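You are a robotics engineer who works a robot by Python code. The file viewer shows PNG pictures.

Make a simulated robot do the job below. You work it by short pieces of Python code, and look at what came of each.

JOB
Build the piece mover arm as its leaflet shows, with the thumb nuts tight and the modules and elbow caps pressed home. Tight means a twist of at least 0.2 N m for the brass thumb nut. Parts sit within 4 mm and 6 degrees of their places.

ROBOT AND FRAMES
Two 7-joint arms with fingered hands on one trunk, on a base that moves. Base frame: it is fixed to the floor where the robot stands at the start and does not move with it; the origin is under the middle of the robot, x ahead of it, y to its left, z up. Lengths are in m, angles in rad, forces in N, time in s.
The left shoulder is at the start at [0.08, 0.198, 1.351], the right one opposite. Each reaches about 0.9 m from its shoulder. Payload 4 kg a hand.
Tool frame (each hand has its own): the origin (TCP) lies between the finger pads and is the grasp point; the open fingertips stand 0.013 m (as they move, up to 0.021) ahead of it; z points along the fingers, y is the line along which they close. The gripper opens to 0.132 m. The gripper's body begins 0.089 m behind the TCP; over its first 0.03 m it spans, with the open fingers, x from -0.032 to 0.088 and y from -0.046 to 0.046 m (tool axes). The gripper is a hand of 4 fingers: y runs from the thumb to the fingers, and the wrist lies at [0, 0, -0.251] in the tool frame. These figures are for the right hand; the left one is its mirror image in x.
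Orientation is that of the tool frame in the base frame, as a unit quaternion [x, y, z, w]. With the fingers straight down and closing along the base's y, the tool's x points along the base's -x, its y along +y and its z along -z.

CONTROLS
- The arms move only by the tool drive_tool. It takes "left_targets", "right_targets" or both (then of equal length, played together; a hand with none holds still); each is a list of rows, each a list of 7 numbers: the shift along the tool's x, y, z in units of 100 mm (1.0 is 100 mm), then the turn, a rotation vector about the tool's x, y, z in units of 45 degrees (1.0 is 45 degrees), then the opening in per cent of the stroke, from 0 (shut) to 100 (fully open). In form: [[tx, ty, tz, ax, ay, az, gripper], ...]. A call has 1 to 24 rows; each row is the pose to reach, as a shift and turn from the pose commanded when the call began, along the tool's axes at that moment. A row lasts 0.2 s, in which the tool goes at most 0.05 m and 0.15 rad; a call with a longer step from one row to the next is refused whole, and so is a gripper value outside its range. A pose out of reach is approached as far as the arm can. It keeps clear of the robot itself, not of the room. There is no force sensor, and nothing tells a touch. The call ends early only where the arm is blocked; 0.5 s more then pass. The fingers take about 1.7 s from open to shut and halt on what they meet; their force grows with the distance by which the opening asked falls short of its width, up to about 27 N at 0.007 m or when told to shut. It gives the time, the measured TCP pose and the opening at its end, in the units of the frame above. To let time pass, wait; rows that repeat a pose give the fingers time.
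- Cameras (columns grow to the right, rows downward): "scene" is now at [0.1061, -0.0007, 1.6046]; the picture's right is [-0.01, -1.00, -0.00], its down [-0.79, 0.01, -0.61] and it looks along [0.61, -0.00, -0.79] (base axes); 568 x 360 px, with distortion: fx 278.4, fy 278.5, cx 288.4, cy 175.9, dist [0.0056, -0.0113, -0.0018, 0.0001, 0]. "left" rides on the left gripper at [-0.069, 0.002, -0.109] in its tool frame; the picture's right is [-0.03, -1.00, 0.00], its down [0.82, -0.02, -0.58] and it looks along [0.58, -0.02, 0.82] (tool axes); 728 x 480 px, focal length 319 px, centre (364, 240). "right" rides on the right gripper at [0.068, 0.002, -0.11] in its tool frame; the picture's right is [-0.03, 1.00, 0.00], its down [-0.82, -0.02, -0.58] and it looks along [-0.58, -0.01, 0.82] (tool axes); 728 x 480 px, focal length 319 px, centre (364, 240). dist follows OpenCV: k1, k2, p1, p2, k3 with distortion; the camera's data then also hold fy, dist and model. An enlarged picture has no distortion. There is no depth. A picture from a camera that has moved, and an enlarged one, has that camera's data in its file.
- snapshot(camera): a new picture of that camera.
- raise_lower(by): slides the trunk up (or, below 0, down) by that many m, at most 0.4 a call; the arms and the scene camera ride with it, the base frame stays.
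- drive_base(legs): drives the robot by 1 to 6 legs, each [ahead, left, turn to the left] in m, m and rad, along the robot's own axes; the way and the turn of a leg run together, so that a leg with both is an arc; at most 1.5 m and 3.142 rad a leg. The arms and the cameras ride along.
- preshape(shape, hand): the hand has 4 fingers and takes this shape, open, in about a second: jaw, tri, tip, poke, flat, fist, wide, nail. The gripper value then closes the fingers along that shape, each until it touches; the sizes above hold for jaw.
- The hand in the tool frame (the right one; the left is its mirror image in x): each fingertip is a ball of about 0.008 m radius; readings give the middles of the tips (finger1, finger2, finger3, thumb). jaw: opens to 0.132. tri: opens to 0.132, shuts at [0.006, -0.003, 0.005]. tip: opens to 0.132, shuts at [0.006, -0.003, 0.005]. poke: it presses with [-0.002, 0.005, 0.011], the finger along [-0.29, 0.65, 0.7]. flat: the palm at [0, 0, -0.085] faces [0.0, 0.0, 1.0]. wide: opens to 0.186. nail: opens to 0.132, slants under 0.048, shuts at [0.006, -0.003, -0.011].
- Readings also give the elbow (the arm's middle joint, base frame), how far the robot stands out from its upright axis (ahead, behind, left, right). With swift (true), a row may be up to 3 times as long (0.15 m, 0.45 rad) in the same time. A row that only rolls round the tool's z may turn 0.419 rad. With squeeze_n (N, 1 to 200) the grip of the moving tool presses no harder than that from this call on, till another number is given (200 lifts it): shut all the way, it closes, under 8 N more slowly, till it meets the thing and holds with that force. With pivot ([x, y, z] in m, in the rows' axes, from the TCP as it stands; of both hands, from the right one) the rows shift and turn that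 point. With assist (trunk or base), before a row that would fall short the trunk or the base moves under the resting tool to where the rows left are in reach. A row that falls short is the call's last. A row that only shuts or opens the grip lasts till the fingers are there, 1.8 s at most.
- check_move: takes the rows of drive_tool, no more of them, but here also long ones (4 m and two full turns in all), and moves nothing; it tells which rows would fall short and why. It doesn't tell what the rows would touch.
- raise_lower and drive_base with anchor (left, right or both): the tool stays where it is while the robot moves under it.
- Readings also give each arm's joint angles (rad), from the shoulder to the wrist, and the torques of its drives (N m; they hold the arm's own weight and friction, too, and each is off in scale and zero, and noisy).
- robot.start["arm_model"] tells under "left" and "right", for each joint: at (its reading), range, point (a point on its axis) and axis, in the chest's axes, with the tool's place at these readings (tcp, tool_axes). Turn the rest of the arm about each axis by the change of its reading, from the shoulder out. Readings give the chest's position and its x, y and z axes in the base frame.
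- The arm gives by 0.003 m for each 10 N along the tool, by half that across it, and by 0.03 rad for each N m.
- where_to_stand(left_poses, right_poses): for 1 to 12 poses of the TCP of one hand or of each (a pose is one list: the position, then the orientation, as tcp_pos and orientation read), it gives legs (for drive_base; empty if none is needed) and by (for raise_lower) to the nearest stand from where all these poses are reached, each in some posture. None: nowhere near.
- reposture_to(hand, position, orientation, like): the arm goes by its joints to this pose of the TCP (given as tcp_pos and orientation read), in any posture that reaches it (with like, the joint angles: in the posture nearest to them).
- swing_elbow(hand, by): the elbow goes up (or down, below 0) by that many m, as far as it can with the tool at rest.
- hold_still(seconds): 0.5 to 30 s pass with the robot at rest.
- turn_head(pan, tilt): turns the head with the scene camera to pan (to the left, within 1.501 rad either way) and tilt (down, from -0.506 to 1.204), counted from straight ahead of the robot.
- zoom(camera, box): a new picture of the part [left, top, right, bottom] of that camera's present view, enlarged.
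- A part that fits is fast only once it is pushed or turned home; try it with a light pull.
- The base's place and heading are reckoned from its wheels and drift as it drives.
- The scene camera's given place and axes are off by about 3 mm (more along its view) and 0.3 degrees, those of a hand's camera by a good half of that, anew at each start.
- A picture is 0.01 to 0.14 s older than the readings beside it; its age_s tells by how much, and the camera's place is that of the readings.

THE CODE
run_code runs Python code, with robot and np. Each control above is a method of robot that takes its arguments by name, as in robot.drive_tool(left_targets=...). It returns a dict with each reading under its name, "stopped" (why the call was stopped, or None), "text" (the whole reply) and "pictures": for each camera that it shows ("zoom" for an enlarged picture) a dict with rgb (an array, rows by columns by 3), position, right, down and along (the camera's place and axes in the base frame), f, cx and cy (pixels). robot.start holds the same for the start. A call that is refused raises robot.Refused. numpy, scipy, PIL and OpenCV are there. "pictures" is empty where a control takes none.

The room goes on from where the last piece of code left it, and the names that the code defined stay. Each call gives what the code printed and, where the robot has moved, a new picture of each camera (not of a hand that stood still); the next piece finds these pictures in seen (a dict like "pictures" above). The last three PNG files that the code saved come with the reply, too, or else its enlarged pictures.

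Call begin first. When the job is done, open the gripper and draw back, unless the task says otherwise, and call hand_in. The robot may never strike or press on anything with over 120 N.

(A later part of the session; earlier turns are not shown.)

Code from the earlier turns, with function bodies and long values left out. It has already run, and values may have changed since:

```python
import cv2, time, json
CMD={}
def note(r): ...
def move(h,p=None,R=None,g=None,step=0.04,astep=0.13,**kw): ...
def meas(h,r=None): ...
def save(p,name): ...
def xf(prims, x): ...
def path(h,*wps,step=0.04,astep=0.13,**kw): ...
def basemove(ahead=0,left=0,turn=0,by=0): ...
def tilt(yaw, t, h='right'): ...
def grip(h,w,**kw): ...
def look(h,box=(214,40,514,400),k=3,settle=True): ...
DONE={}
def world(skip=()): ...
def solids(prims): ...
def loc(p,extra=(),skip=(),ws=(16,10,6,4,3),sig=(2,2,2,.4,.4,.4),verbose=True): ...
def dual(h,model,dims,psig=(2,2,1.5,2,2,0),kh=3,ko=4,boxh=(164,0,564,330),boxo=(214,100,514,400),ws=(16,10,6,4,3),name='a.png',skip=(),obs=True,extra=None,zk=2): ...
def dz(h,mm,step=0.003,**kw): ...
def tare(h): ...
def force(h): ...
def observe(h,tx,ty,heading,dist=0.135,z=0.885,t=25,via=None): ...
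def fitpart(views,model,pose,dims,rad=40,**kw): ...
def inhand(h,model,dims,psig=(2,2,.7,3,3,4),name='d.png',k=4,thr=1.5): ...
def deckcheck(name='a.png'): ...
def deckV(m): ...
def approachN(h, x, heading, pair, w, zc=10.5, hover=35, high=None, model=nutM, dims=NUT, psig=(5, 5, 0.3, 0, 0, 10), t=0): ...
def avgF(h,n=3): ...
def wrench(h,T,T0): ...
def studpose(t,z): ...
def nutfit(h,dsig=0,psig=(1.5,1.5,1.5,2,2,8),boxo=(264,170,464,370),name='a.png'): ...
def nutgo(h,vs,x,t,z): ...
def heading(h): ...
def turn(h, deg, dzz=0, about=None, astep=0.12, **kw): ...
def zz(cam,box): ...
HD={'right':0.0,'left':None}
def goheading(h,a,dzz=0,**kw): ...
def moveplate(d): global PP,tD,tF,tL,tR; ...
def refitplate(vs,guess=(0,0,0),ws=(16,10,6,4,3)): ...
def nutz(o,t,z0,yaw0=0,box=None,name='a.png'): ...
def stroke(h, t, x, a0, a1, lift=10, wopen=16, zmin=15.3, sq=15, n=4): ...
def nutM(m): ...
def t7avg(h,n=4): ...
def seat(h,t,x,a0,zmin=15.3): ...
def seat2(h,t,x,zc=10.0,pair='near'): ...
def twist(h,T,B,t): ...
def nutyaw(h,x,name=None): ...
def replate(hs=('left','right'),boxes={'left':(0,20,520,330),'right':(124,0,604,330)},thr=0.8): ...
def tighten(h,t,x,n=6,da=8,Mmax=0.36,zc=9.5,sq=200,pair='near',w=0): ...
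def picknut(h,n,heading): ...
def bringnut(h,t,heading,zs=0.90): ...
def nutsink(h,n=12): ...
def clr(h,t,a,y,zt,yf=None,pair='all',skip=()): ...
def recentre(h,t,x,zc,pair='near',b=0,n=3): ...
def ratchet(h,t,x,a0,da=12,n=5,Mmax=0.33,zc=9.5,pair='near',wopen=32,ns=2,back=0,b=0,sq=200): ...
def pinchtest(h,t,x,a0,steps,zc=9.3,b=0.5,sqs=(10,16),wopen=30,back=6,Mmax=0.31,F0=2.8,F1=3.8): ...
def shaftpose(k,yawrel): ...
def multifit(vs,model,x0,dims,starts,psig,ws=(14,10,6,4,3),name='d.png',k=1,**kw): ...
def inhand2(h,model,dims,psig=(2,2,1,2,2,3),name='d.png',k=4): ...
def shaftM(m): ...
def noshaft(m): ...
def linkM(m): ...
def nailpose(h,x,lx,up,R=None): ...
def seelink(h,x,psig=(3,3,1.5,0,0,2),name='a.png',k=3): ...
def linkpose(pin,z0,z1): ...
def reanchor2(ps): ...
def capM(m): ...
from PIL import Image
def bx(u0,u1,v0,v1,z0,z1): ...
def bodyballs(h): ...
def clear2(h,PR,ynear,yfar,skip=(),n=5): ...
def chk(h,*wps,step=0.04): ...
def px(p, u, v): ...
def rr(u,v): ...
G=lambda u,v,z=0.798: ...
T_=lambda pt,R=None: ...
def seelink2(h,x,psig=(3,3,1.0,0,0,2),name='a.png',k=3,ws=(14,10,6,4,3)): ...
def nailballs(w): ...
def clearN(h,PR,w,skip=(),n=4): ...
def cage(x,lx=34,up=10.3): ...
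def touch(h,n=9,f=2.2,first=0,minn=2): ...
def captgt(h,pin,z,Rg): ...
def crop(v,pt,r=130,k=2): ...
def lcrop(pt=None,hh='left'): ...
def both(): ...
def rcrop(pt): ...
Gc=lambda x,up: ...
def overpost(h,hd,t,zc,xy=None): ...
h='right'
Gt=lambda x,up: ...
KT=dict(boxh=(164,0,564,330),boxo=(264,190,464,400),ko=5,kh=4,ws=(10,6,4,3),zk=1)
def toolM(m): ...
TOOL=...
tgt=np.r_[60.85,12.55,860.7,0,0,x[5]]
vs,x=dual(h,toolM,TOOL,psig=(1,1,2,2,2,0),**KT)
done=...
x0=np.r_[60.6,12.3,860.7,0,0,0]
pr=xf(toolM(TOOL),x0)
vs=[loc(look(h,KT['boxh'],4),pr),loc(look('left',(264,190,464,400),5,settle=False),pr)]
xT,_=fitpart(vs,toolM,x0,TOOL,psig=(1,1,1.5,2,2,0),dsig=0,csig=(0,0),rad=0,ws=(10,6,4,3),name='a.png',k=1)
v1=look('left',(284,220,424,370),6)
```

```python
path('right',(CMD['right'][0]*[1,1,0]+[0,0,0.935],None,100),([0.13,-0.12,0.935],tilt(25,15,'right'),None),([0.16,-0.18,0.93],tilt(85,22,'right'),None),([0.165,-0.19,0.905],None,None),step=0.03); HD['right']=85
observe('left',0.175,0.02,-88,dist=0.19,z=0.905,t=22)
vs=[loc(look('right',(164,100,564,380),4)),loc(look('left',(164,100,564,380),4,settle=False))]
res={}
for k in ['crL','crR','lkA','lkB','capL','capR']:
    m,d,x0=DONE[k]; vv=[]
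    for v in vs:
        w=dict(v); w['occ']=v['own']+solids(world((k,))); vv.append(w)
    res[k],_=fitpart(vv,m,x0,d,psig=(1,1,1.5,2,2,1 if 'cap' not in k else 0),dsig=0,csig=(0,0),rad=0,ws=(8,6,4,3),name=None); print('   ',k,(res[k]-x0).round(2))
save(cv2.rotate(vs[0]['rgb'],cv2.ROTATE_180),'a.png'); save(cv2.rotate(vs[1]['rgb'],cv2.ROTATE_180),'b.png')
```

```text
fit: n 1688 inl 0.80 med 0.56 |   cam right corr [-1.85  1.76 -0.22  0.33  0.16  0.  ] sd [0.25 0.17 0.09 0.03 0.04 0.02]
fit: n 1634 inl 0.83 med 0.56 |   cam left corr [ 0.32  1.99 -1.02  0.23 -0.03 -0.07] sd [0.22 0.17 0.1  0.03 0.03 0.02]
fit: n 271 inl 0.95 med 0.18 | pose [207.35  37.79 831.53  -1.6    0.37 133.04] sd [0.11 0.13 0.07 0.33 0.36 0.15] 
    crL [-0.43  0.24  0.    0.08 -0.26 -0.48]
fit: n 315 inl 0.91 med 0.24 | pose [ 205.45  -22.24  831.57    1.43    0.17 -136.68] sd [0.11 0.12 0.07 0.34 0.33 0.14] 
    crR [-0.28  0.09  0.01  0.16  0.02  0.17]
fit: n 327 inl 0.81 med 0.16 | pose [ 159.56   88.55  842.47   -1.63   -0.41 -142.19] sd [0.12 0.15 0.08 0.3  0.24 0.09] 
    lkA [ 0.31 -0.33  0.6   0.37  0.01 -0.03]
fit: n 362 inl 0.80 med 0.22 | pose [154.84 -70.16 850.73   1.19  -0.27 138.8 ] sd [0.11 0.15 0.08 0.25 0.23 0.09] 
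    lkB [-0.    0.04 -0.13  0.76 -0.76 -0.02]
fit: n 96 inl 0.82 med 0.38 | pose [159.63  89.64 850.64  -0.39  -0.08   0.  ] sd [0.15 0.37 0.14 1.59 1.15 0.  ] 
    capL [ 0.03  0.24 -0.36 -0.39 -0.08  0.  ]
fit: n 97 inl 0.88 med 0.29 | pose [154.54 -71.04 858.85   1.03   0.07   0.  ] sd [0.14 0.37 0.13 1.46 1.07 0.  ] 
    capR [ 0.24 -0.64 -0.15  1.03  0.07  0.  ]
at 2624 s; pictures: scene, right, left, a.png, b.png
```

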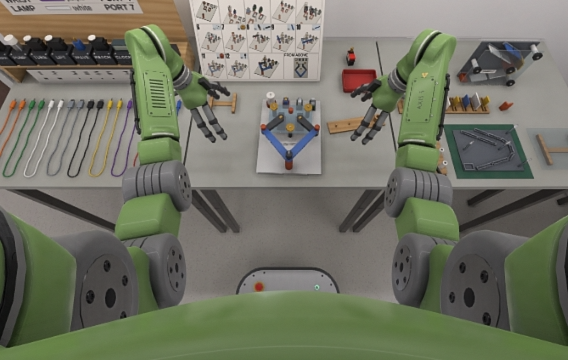

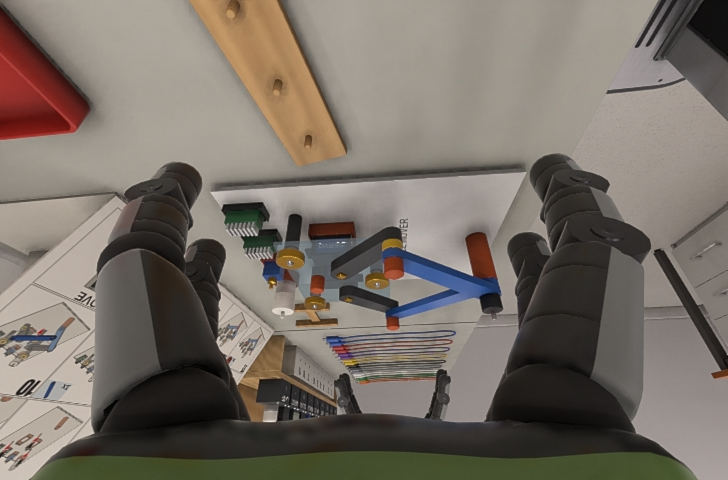

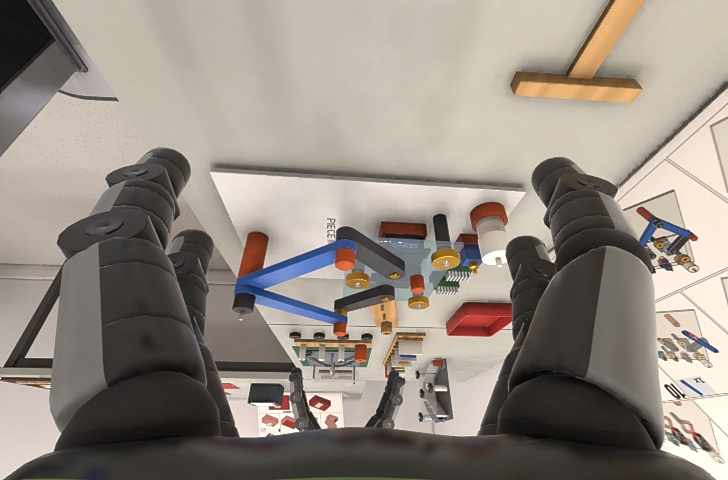

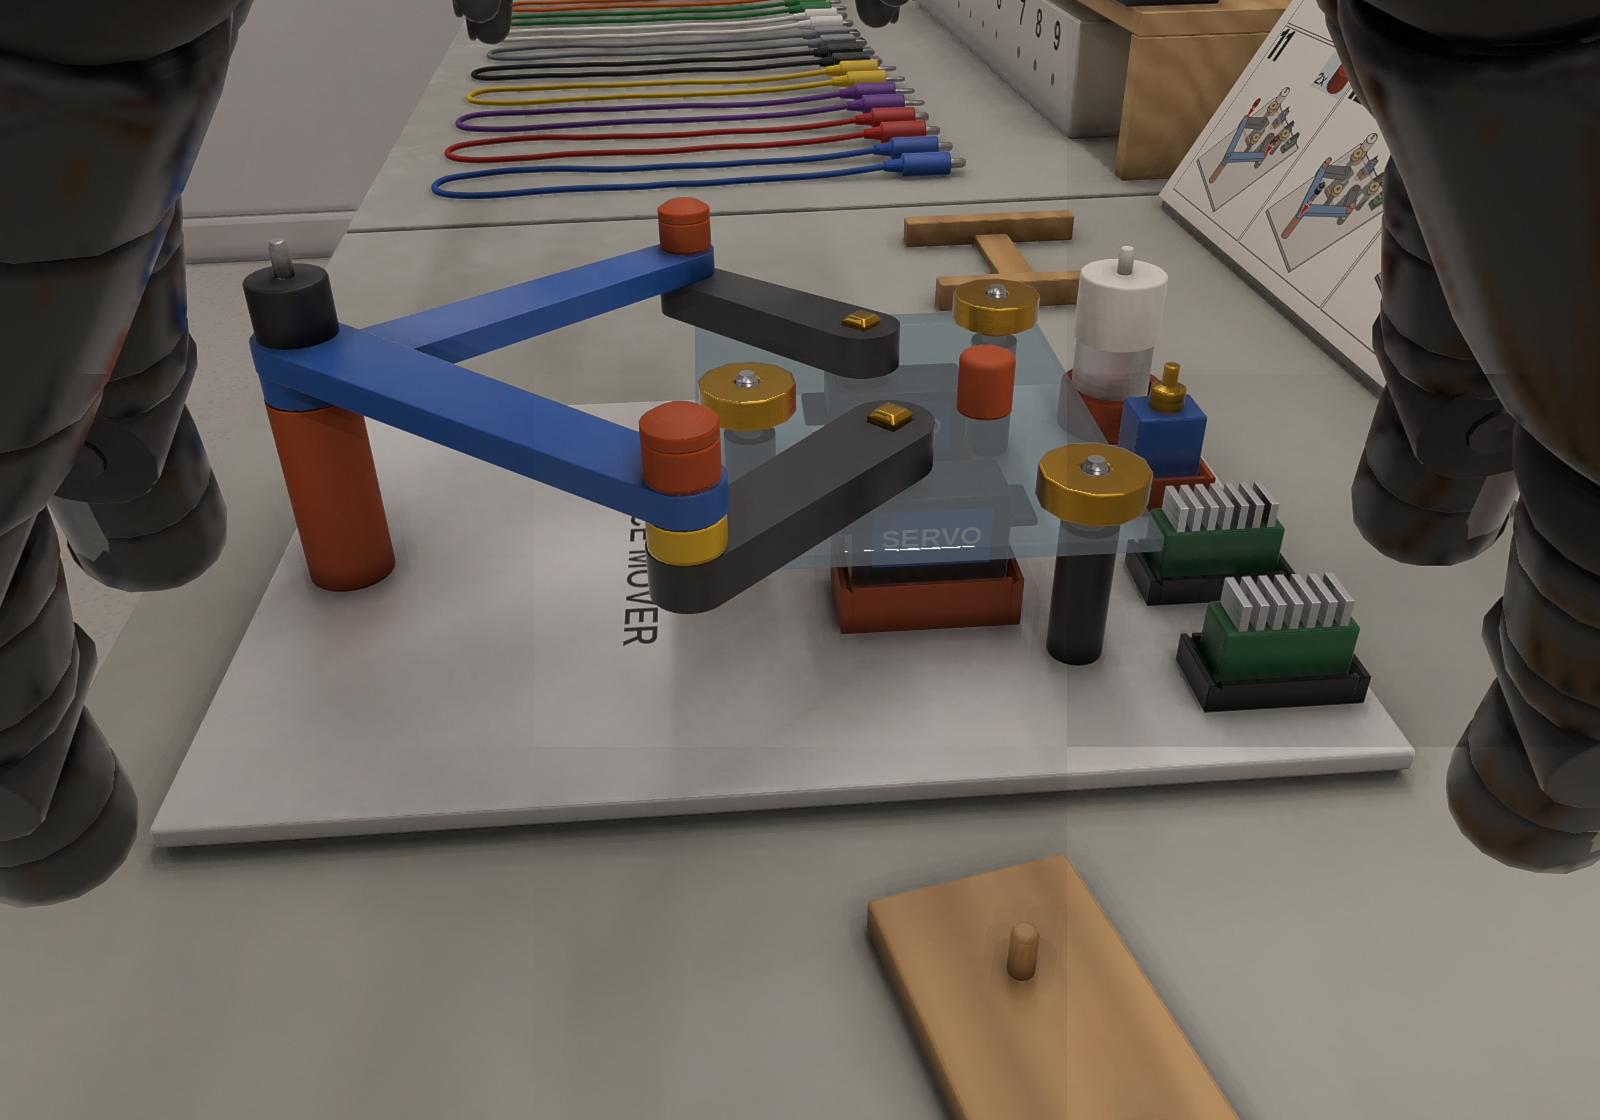

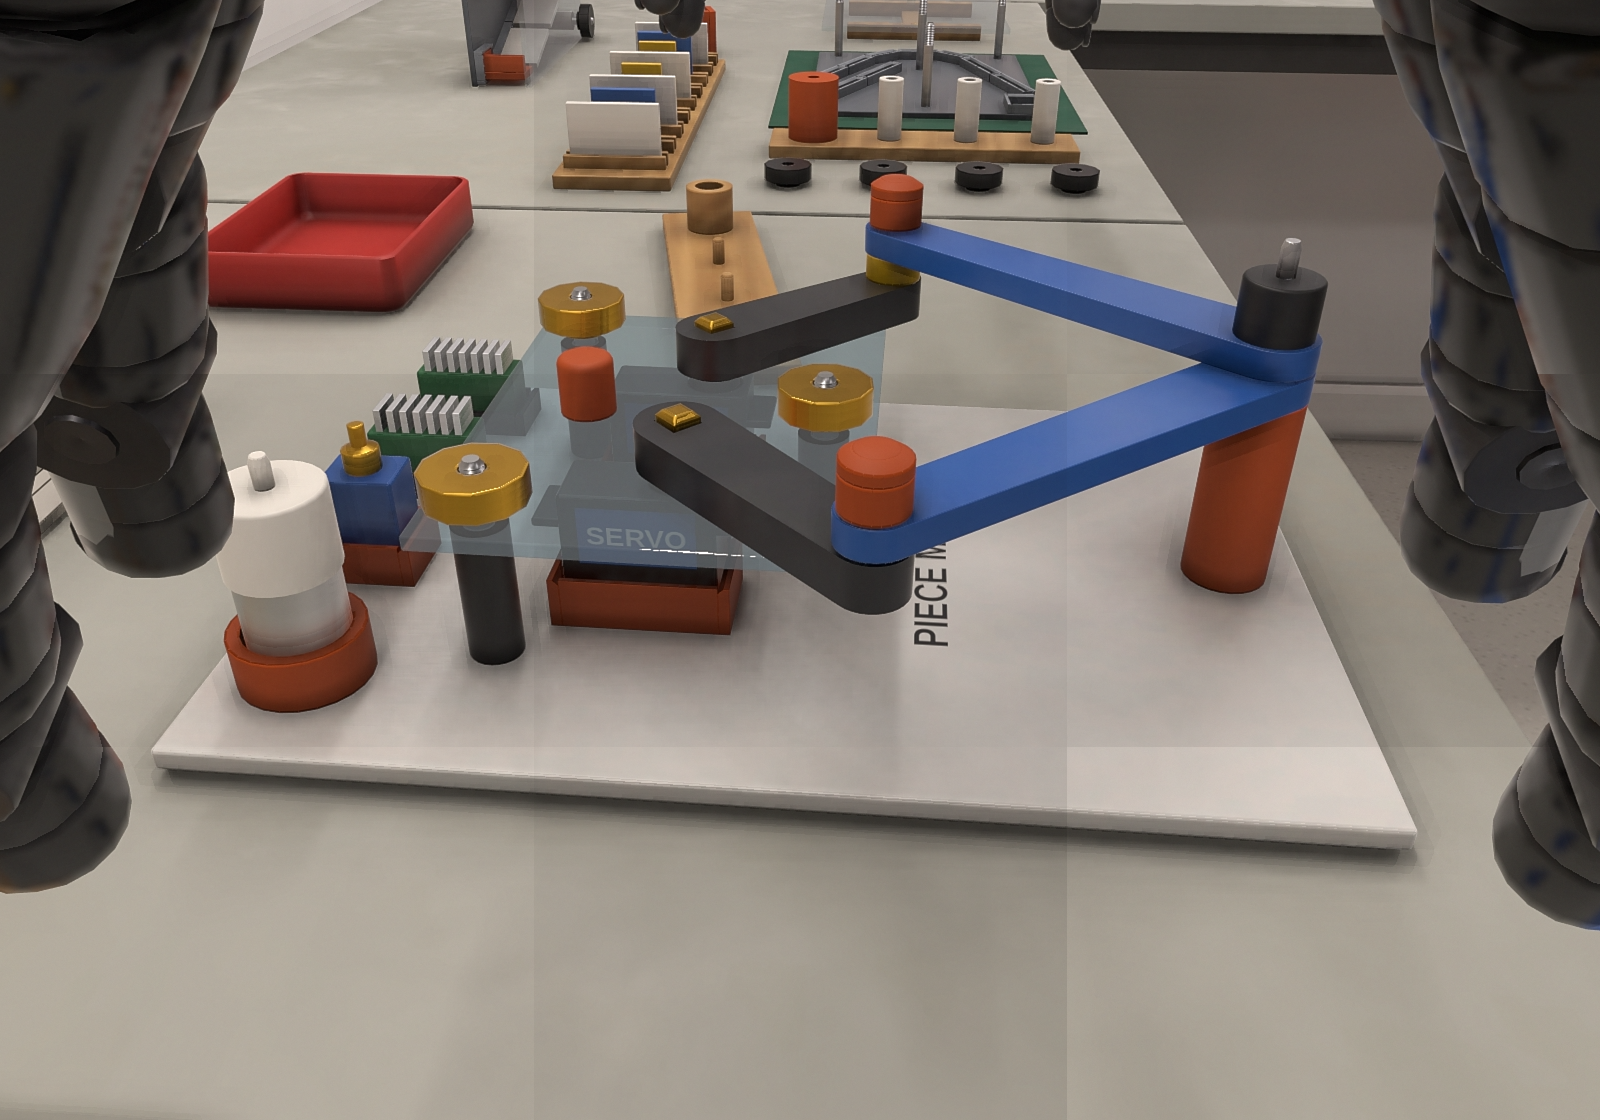

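```python
move('right',[0.16,-0.26,0.945],tilt(60,5,'right'),g=100,step=0.03); move('left',[0.16,0.27,0.945],tilt(-60,5,'left'),g=100,step=0.03)
basemove(ahead=-0.20)
note(robot.turn_head(pan=0.0,tilt=0.9)); 
sn=look('scene',(144,40,424,300),3)
print([k for k in robot.start['pictures']['scene'].keys()])
save(sn,'a.png'); Image.fromarray(robot.start['pictures']['scene']['rgb']).resize((1420,900),Image.BICUBIC).save('b.png')
```

```text
base in T [-0.6113  0.0082  0.    ] 0.6983152274791244 chest z 1.325
['position', 'right', 'down', 'along', 'f', 'cx', 'cy', 'fy', 'dist', 'model', 'age_s', 'rgb']
at 2632 s; pictures: scene, right, left, a.png, b.png
```

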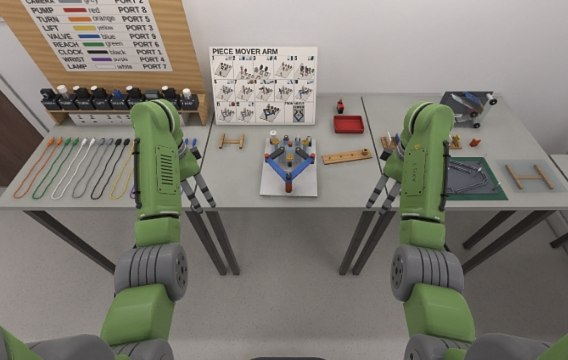

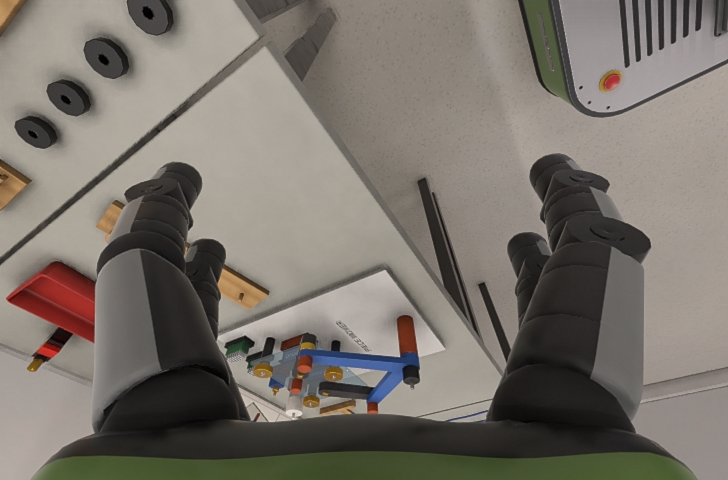

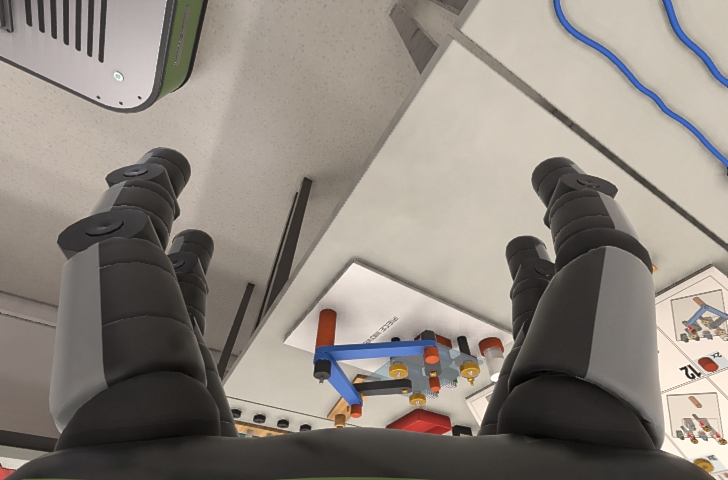

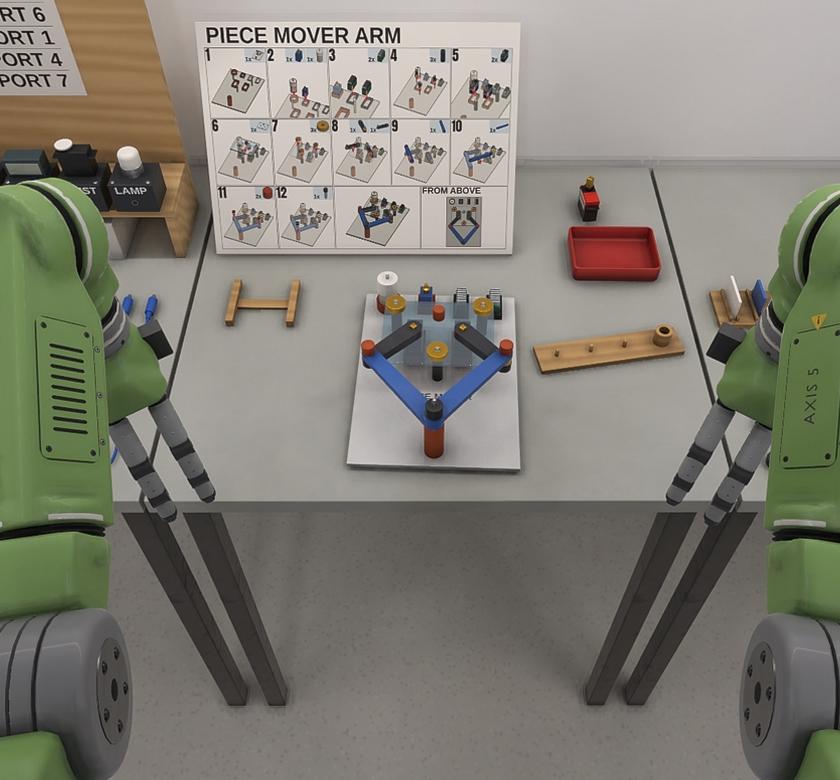

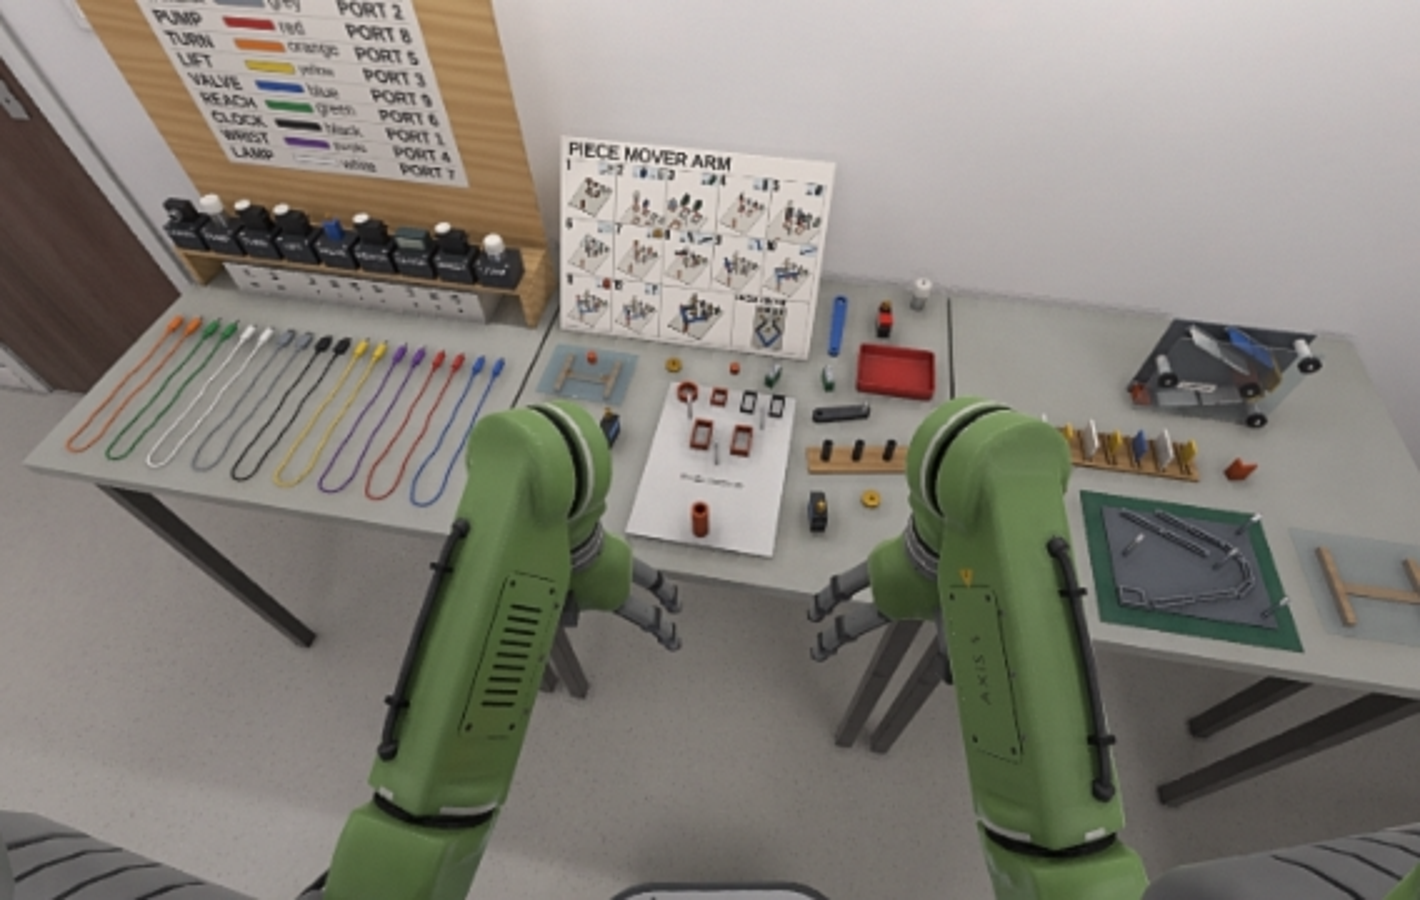

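Request:
hand_in()

```text
Handed in.
```

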